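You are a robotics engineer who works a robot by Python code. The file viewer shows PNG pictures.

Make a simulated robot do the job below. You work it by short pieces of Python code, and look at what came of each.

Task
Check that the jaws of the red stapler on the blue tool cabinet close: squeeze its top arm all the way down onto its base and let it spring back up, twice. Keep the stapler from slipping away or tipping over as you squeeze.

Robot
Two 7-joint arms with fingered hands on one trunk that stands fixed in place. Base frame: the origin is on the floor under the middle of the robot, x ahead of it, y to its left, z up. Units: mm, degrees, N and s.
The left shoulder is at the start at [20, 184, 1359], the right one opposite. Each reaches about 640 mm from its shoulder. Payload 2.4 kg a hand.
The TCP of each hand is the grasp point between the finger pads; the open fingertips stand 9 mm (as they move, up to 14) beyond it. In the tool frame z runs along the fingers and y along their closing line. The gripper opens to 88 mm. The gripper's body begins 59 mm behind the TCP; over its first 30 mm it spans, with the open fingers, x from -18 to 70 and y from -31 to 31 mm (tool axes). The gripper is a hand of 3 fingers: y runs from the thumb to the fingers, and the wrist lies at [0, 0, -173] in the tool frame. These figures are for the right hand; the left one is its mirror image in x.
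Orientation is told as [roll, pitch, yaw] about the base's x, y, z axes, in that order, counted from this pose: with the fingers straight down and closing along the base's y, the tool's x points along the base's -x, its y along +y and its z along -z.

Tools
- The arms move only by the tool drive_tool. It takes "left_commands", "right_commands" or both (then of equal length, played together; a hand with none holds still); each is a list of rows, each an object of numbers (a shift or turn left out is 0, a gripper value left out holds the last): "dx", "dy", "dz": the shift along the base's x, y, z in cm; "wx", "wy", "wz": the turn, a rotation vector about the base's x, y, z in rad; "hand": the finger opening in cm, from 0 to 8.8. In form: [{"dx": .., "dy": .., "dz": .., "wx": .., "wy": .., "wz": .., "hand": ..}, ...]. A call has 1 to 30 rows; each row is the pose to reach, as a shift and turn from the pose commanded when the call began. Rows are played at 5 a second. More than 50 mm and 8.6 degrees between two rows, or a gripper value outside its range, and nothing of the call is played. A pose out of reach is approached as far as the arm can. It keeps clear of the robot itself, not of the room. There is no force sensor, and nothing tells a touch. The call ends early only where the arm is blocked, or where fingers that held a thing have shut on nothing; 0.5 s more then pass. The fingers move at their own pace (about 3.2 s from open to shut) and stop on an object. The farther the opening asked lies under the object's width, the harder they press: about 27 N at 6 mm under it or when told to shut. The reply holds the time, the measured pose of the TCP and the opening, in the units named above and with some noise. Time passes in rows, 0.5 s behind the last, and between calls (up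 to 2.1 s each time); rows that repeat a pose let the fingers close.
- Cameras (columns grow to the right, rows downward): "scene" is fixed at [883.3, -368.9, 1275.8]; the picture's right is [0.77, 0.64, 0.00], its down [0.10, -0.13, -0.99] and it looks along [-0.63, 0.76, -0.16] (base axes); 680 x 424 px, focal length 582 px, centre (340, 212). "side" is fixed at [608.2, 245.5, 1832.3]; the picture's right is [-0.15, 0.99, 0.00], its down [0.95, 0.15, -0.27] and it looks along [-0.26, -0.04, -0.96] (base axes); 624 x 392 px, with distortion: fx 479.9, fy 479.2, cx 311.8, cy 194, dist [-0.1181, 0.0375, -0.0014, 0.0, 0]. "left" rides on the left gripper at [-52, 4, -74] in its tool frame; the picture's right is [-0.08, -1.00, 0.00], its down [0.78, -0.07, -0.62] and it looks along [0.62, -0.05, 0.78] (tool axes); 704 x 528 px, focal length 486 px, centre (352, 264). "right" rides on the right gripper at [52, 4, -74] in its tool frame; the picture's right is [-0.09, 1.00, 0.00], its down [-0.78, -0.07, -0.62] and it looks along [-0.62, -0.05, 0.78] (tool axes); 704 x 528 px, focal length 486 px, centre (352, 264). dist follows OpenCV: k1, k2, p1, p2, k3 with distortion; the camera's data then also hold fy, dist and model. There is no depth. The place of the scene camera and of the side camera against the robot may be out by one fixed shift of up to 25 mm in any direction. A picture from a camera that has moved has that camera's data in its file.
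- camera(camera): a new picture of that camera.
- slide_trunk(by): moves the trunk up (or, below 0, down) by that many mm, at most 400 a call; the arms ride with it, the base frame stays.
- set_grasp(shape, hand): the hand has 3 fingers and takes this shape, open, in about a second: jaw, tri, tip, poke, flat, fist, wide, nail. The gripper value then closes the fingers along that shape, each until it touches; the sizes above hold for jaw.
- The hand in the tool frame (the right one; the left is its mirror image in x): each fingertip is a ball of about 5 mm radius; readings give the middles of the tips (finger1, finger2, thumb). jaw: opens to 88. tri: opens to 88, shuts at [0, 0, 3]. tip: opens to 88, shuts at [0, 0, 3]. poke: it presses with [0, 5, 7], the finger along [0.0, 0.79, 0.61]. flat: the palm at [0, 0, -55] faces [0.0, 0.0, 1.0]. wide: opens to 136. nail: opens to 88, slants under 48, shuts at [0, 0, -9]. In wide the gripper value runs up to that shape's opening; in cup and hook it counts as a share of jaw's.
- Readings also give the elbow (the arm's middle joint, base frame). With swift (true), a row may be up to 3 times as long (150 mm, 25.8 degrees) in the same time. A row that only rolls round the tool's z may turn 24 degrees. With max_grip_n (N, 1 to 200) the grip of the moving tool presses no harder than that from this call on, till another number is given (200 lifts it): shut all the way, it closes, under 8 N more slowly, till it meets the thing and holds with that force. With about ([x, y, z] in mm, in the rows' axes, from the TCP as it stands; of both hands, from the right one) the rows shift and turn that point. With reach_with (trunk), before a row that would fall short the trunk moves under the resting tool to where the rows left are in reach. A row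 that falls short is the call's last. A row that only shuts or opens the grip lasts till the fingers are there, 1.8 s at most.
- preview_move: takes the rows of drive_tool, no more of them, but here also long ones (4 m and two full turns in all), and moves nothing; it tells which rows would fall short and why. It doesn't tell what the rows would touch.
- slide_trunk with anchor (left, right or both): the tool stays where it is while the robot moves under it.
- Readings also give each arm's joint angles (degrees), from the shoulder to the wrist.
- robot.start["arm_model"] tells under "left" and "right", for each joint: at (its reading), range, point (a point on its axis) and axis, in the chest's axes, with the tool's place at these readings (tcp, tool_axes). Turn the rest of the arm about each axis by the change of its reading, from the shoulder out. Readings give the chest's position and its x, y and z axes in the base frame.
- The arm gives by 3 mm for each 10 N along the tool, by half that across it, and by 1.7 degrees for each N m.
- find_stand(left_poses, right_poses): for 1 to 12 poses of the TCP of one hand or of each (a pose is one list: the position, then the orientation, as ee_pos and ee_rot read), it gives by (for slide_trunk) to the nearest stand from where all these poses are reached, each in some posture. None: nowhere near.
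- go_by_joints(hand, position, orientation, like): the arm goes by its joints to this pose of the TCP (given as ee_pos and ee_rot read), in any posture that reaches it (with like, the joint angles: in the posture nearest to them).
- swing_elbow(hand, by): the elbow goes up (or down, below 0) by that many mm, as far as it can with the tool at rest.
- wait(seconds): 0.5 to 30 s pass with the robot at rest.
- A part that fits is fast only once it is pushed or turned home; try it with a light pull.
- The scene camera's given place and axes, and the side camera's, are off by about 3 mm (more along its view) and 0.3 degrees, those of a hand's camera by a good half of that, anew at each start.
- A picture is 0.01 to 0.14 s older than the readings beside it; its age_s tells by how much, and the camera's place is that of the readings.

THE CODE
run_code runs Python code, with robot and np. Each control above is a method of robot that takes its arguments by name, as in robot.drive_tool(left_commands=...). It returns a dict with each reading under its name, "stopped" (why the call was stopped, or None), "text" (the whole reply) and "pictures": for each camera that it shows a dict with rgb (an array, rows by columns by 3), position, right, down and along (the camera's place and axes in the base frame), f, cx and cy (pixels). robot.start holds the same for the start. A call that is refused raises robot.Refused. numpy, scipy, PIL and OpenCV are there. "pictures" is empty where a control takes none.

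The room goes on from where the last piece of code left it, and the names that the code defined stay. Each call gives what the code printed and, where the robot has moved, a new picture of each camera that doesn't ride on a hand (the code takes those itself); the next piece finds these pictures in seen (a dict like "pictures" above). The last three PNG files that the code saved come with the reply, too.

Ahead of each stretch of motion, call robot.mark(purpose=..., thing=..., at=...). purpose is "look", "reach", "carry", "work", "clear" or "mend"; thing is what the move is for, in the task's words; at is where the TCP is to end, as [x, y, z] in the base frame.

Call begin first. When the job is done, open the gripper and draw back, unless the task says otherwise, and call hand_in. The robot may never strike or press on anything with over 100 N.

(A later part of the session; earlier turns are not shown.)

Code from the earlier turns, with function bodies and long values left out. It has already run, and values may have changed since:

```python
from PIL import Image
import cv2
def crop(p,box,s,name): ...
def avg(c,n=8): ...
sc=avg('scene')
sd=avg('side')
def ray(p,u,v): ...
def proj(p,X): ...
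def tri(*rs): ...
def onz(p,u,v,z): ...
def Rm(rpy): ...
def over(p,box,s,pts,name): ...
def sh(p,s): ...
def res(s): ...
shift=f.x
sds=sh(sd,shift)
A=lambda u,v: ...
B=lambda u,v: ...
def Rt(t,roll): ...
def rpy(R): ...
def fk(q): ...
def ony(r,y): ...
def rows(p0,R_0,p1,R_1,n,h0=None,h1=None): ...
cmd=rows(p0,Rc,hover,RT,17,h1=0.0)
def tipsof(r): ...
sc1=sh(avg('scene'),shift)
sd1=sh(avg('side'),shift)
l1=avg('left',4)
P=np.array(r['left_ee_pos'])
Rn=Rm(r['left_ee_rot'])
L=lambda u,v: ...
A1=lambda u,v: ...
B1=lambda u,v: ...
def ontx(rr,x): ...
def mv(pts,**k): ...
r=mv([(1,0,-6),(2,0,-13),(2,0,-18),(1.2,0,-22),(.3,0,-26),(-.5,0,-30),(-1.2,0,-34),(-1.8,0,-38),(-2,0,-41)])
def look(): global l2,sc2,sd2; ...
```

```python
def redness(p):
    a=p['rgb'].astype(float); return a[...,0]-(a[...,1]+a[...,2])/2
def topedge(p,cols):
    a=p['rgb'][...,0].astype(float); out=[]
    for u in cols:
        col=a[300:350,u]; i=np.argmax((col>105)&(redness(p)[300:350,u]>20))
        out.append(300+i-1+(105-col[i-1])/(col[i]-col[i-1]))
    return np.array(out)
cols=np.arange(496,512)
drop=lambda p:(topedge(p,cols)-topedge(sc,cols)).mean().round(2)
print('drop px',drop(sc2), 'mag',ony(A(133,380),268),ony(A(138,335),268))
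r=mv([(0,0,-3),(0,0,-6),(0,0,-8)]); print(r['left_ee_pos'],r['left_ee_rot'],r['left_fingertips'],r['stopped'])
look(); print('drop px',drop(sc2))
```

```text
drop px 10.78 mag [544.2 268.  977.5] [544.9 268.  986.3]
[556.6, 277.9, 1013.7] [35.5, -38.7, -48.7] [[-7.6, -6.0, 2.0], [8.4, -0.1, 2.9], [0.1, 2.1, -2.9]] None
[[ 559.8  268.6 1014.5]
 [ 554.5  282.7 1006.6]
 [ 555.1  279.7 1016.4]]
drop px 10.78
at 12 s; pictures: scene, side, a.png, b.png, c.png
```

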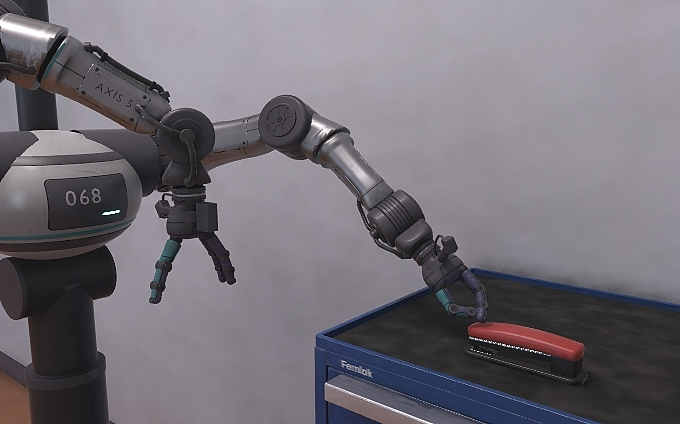

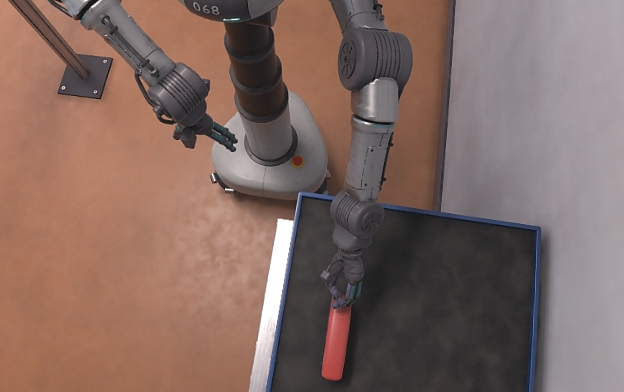

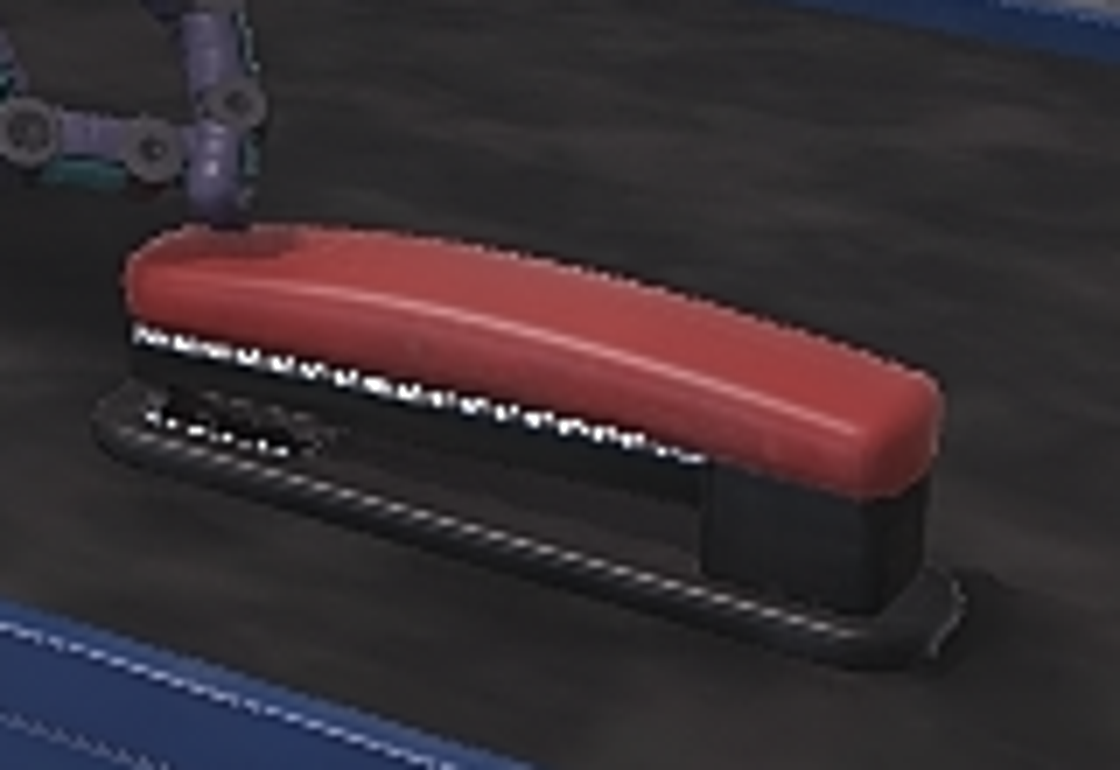

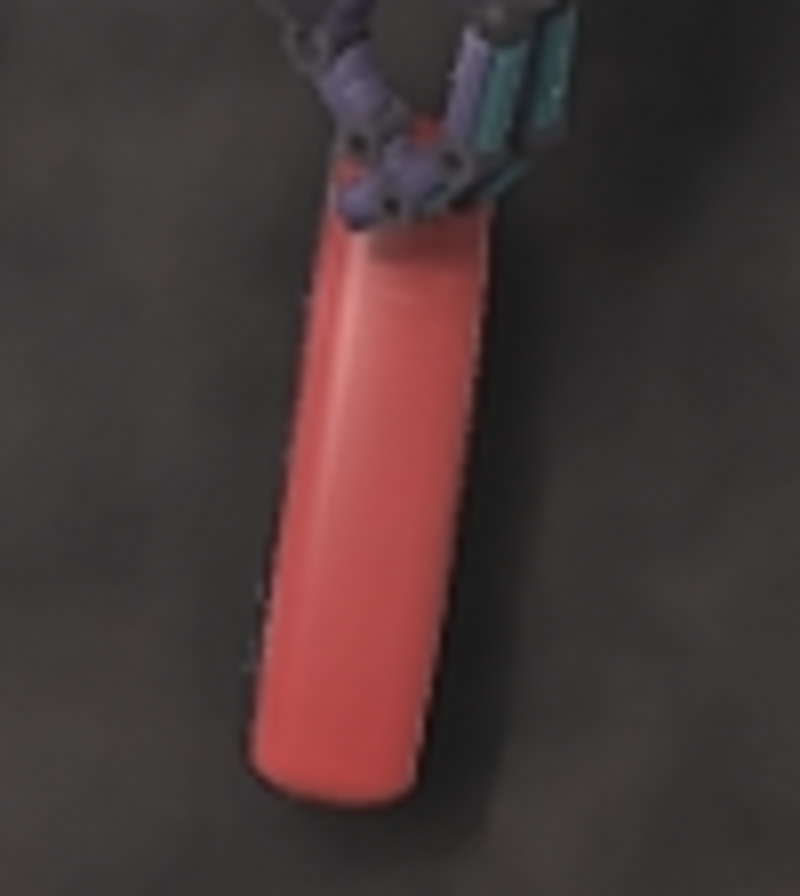

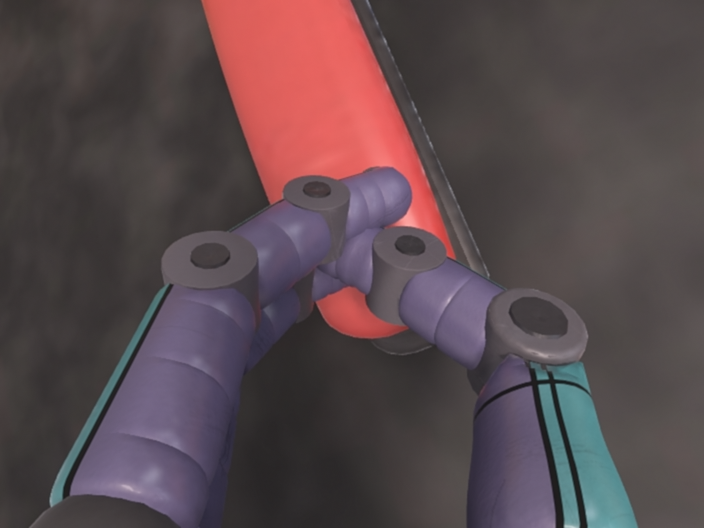

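```python
def bright(p,box,s):
    a=np.clip((p['rgb'][box[1]:box[3],box[0]:box[2]]-15)/60,0,1)**0.8*255
    return cv2.resize(a.astype('uint8'),None,fx=s,fy=s,interpolation=cv2.INTER_CUBIC)
sc3=sh(avg('scene',24),shift)
Image.fromarray(np.vstack([bright(sc,(458,315,568,375),10),bright(sc3,(458,315,568,375),10)])).save('a.png')
print(drop(sc3))
```

```text
10.78
at 12 s; pictures: a.png
```

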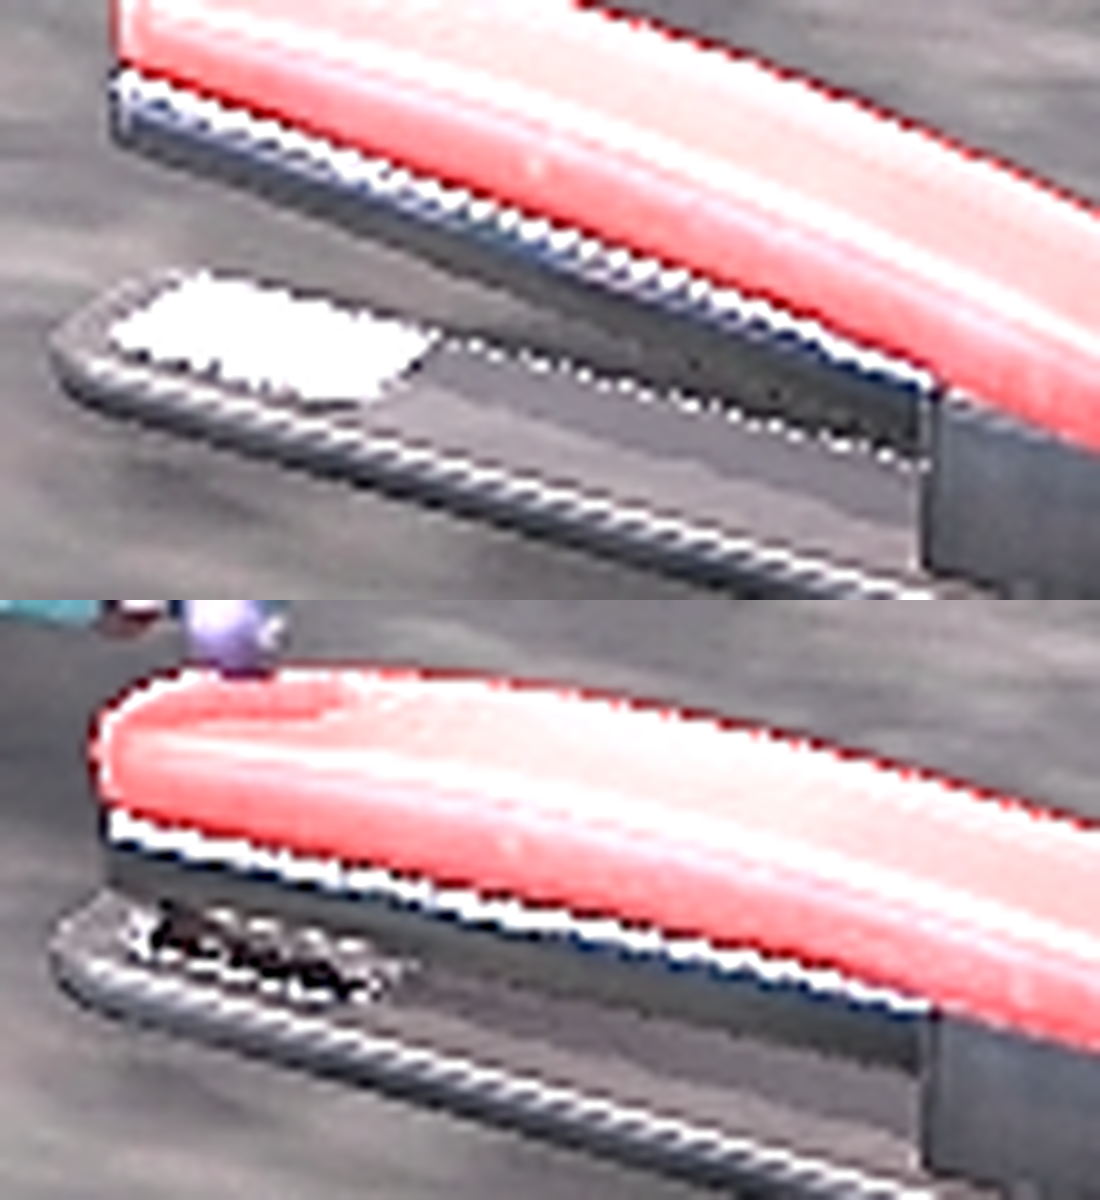

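```python
robot.mark(purpose='work',thing="red stapler's top arm",at=[562,279,1037])
r=mv([(0,0,6),(0,0,12),(1.2,0,18),(2.5,0,24),(3.6,0,30),(4,0,34)]); print(r['text'])
look(); print('drop px',drop(sc2))
```

```text
clock: 14.3
left_ee_pos: [560.8, 279.4, 1037.6]
left_ee_rot: [35.0, -38.2, -48.2]
left_gripper_width: 0.0
left_shape: jaw
left_fingertips: [[-8.0, -7.7, 0.5], [7.9, -2.1, 2.7], [0.0, -0.2, -3.8]]
left_joint angles: [111.4, 28.5, 26.0, 61.8, 105.8, 10.9, -88.5]
left_elbow: [227.5, 288.1, 1246.9]
right_ee_pos: [326.9, 11.5, 1070.3]
right_ee_rot: [0.0, -0.1, 0.0]
right_gripper_width: 88.0
right_shape: jaw
right_fingertips: [[7.9, 49.3, 3.8], [-7.6, 49.0, 2.9], [-0.4, -50.1, 3.4]]
right_joint angles: [133.9, -4.1, 45.5, 88.6, -34.3, -58.4, -33.1]
right_elbow: [203.4, -147.6, 1338.3]
left joints allow a turn about the tool's z of: [90.0, -300.0]
trunk travel left (down, up): [-402.0, 428.0]
chest position: [1.1, -0.0, 1188.3]
chest axes: [[1.0, 0.0, -0.0003], [0.0, 1.0, -0.0001], [0.0003, 0.0001, 1.0]]
[[ 562.5  268.5 1038.8]
 [ 557.9  282.3 1030. ]
 [ 557.8  279.2 1040. ]]
drop px 0.05
at 14 s; pictures: scene, side, a.png, b.png, c.png
```

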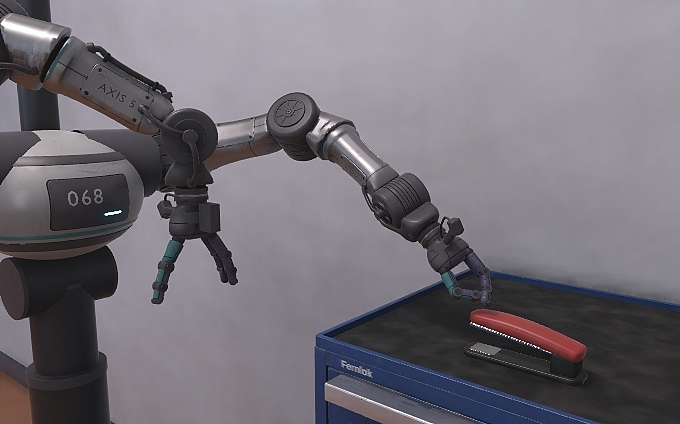

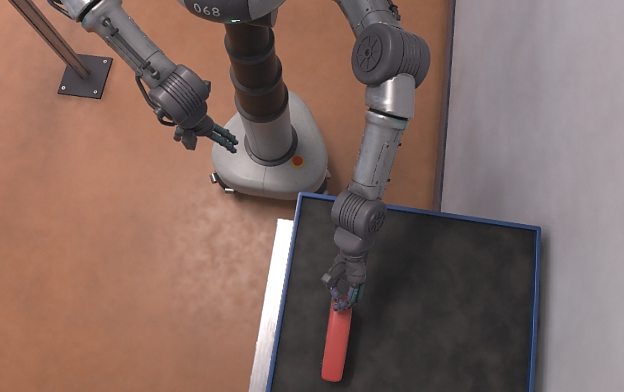

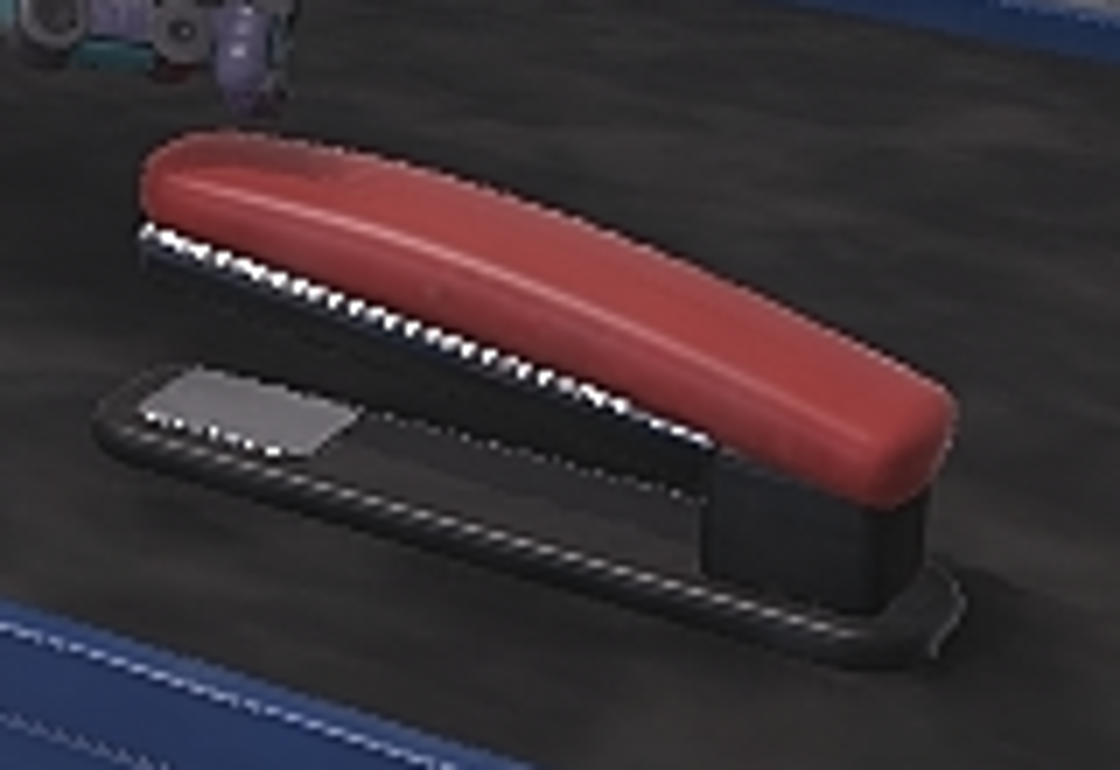

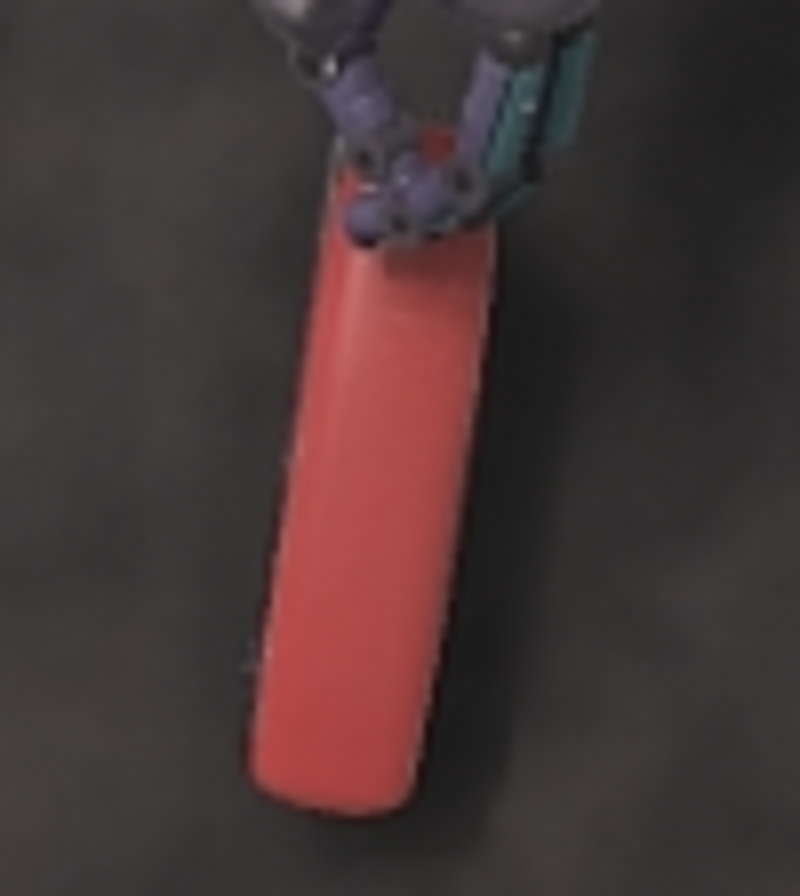

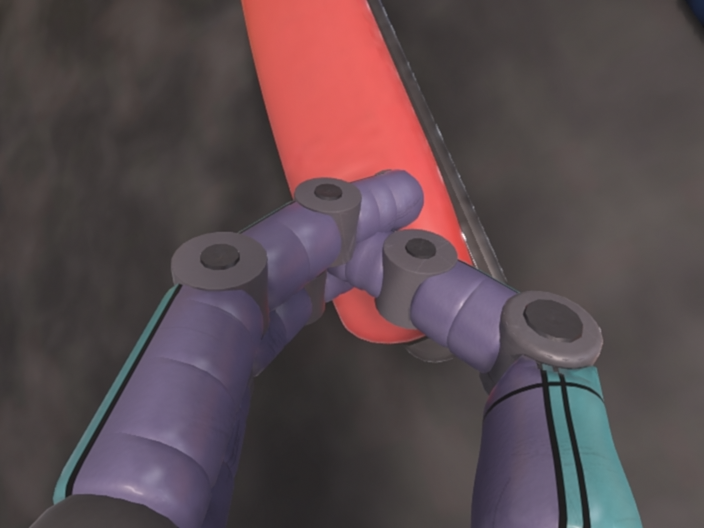

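```python
robot.mark(purpose='work',thing="red stapler's top arm",at=[559,278,1007])
r=mv([(1,-1.5,-5),(.6,-1.5,-10),(-.5,-1.5,-15),(-1.5,-1.5,-20),(-2.3,-1.5,-24),(-2.5,-1.5,-27.5),(-2.5,-1.5,-30)]); print(r['left_ee_pos'],r['left_ee_rot'],r['left_fingertips'],r['stopped'])
look(); print('drop px',drop(sc2))
```

```text
[560.0, 276.2, 1014.7] [35.5, -38.5, -48.7] [[-8.0, -7.7, 0.5], [8.6, 0.6, 3.5], [0.3, 0.4, -4.7]] None
[[ 561.6  265.3 1015.9]
 [ 558.5  281.8 1007.4]
 [ 556.4  276.7 1017.7]]
drop px 10.78
at 16 s; pictures: scene, side, a.png, b.png, c.png
```

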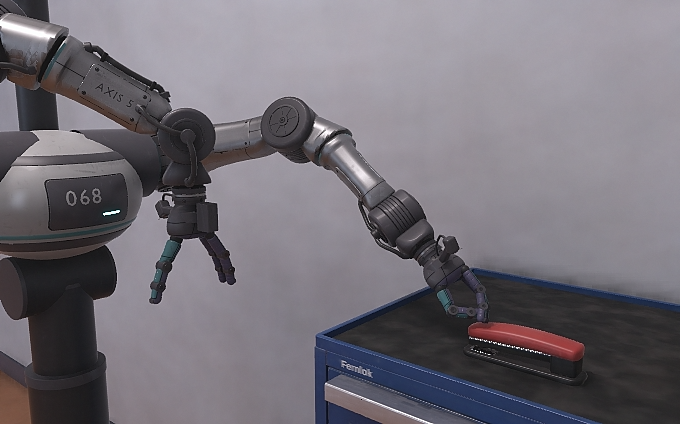

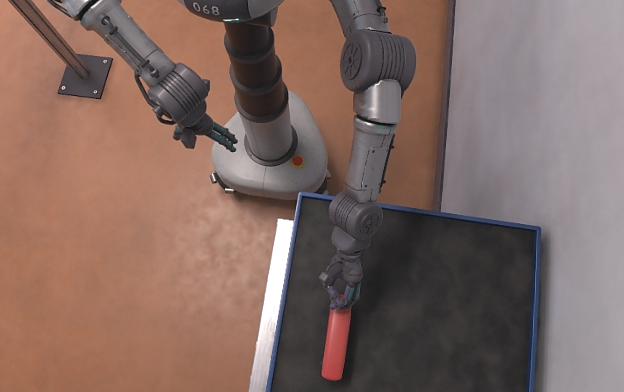

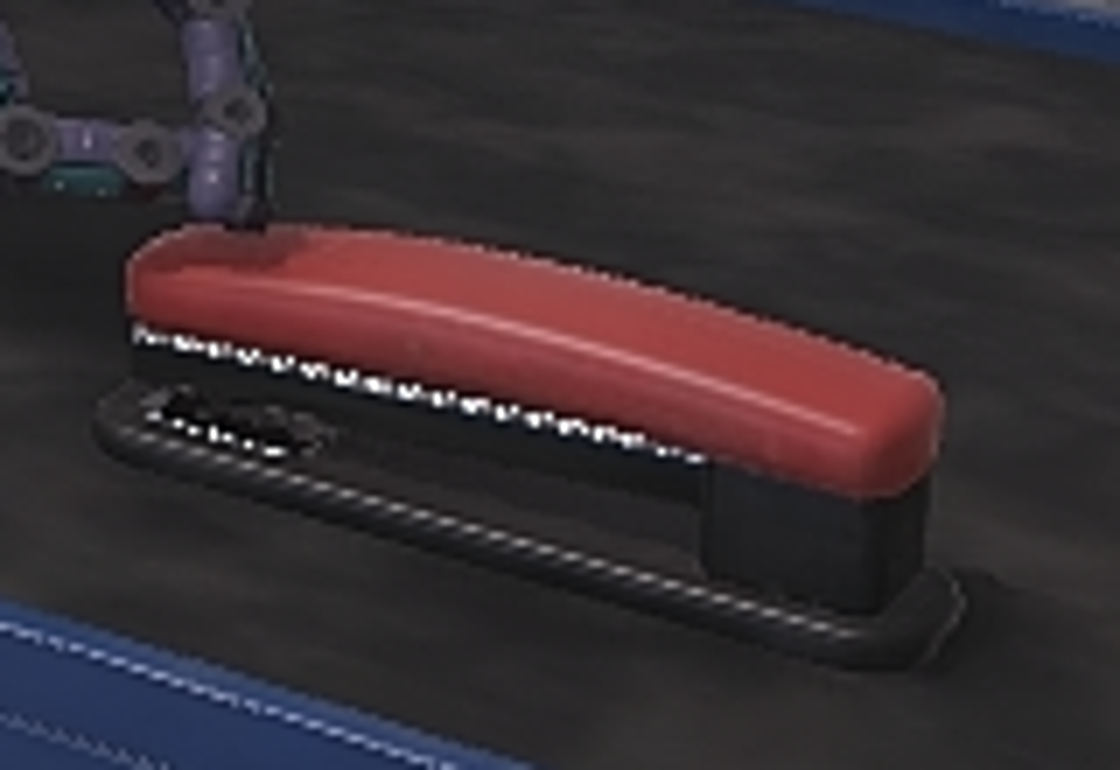

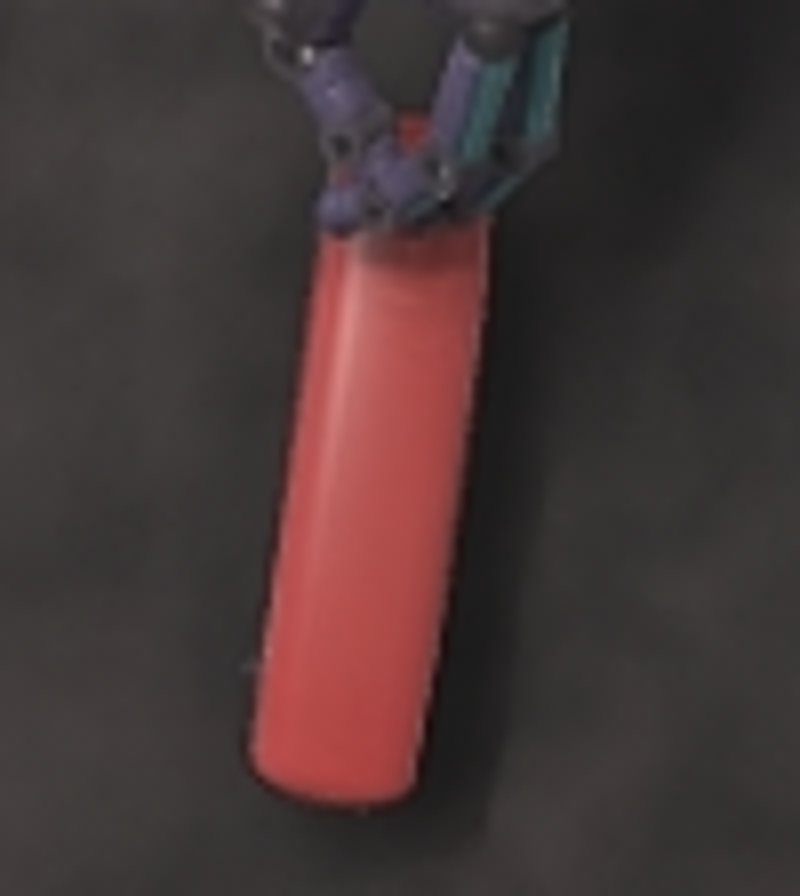

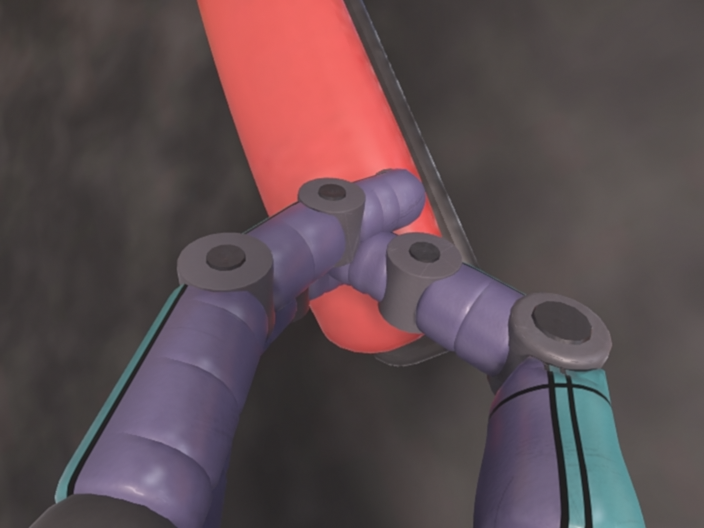

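```python
robot.mark(purpose='clear',thing="red stapler",at=[450,278,1112])
pts=[(0,0,6),(1,0,13),(2.5,0,21),(3,0,31),(0,0,43),(-7,0,55),(-17,0,65),(-29,0,74),(-42,0,81),(-55,0,87),(-68,0,92),(-80,0,96),(-91,0,99),(-100,0,102),(-106,0,104),(-110,0,105)]
cmd=[dict(dx=p[0]/10,dy=p[1]/10,dz=p[2]/10,**({'hand':8.8} if i>=5 else {})) for i,p in enumerate(pts)]
print(robot.preview_move(left_commands=cmd)['text'])
r=robot.drive_tool(left_commands=cmd); print(r['text'])
look(); print('drop px',drop(sc2))
for p in (sd,sd2):
    m=redness(p)[285:392,300:380]>50; print(np.argwhere(m).mean(0),m.sum())
```

```text
every row is in reach
left fingertips at the last pose, as now bent (base frame): [[451.0, 266.0, 1112.0], [448.0, 283.0, 1105.0], [446.0, 277.0, 1114.0]]
clock: 19.8
left_ee_pos: [450.3, 277.2, 1110.7]
left_ee_rot: [34.9, -38.3, -48.4]
left_gripper_width: 87.8
left_shape: jaw
left_fingertips: [[-8.8, 46.1, 6.3], [8.9, 49.0, 3.3], [0.0, -50.6, 3.0]]
left_joint angles: [147.4, 5.4, -17.7, 107.8, 120.0, -19.5, -75.1]
left_elbow: [169.3, 211.3, 1375.3]
right_ee_pos: [326.9, 9.9, 1069.5]
right_ee_rot: [0.0, -0.1, 0.0]
right_gripper_width: 88.0
right_shape: jaw
right_fingertips: [[7.9, 49.3, 3.8], [-7.6, 49.0, 2.9], [-0.4, -50.1, 3.4]]
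right_joint angles: [134.0, -4.0, 45.5, 88.7, -34.3, -58.5, -33.2]
right_elbow: [202.5, -150.4, 1340.5]
left joints allow a turn about the tool's z of: [120.0, -300.0]
trunk travel left (down, up): [-402.0, 428.0]
chest position: [0.3, 0.8, 1188.6]
chest axes: [[1.0, 0.0, -0.0003], [0.0, 1.0, -0.0001], [0.0003, 0.0001, 1.0]]
[[ 477.1  309.4 1132.8]
 [ 466.7  322.1 1125.1]
 [ 433.5  236.2 1086. ]]
drop px -0.02
[53.16418764 36.38844394] 1748
[53.2766323  36.40664376] 1746
at 20 s; pictures: scene, side, a.png, b.png, c.png
```

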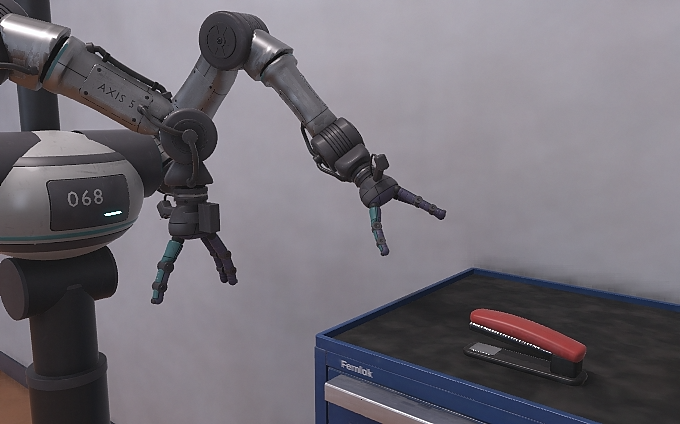

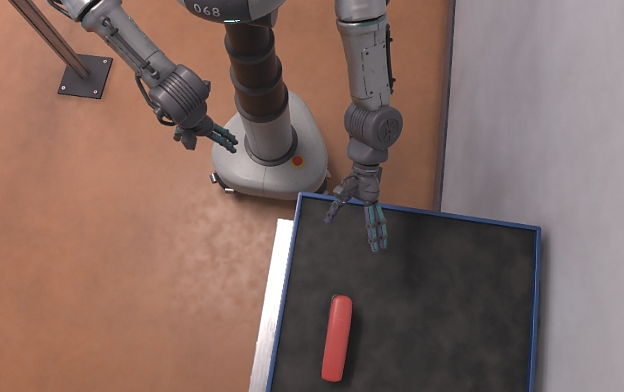

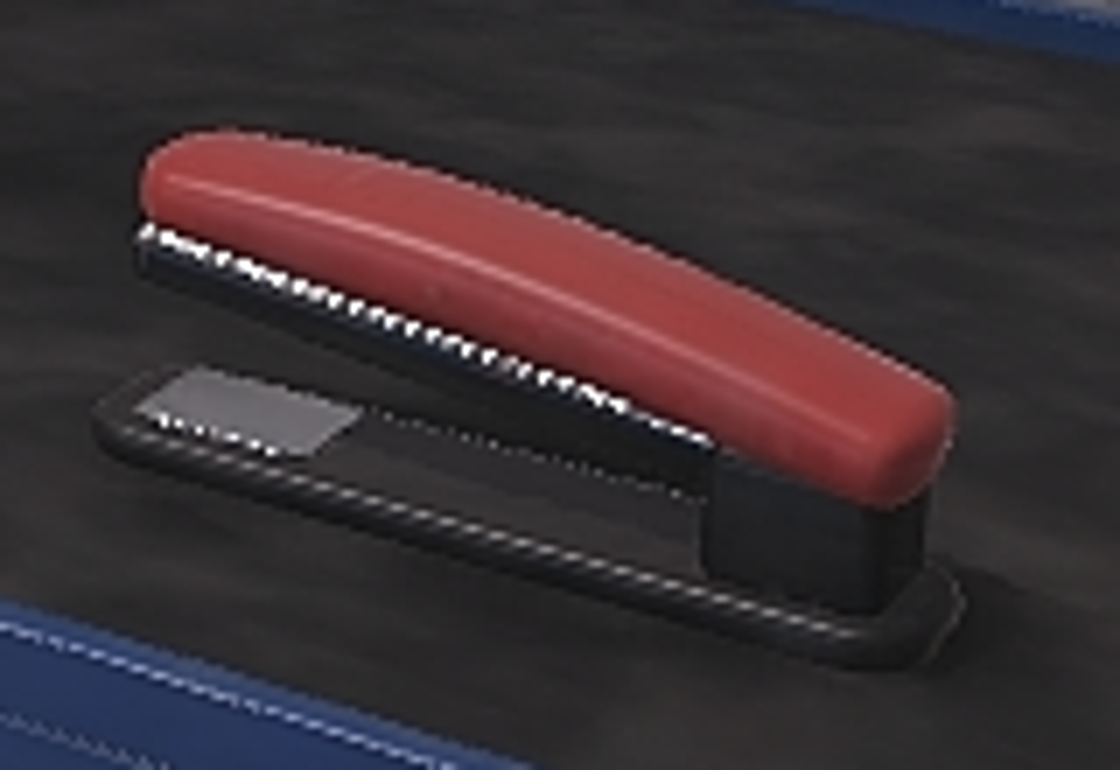

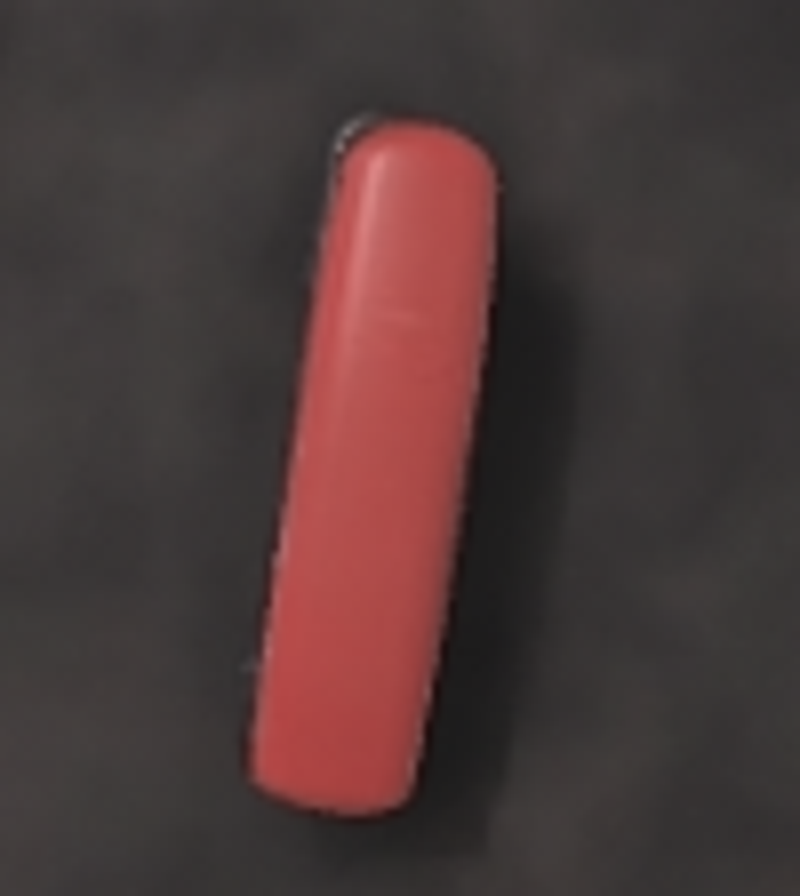

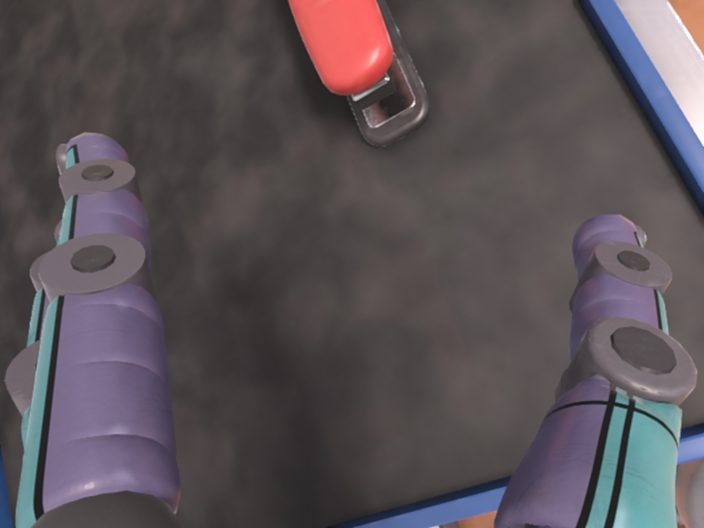

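Request:
hand_in()

```text
Handed in.
```

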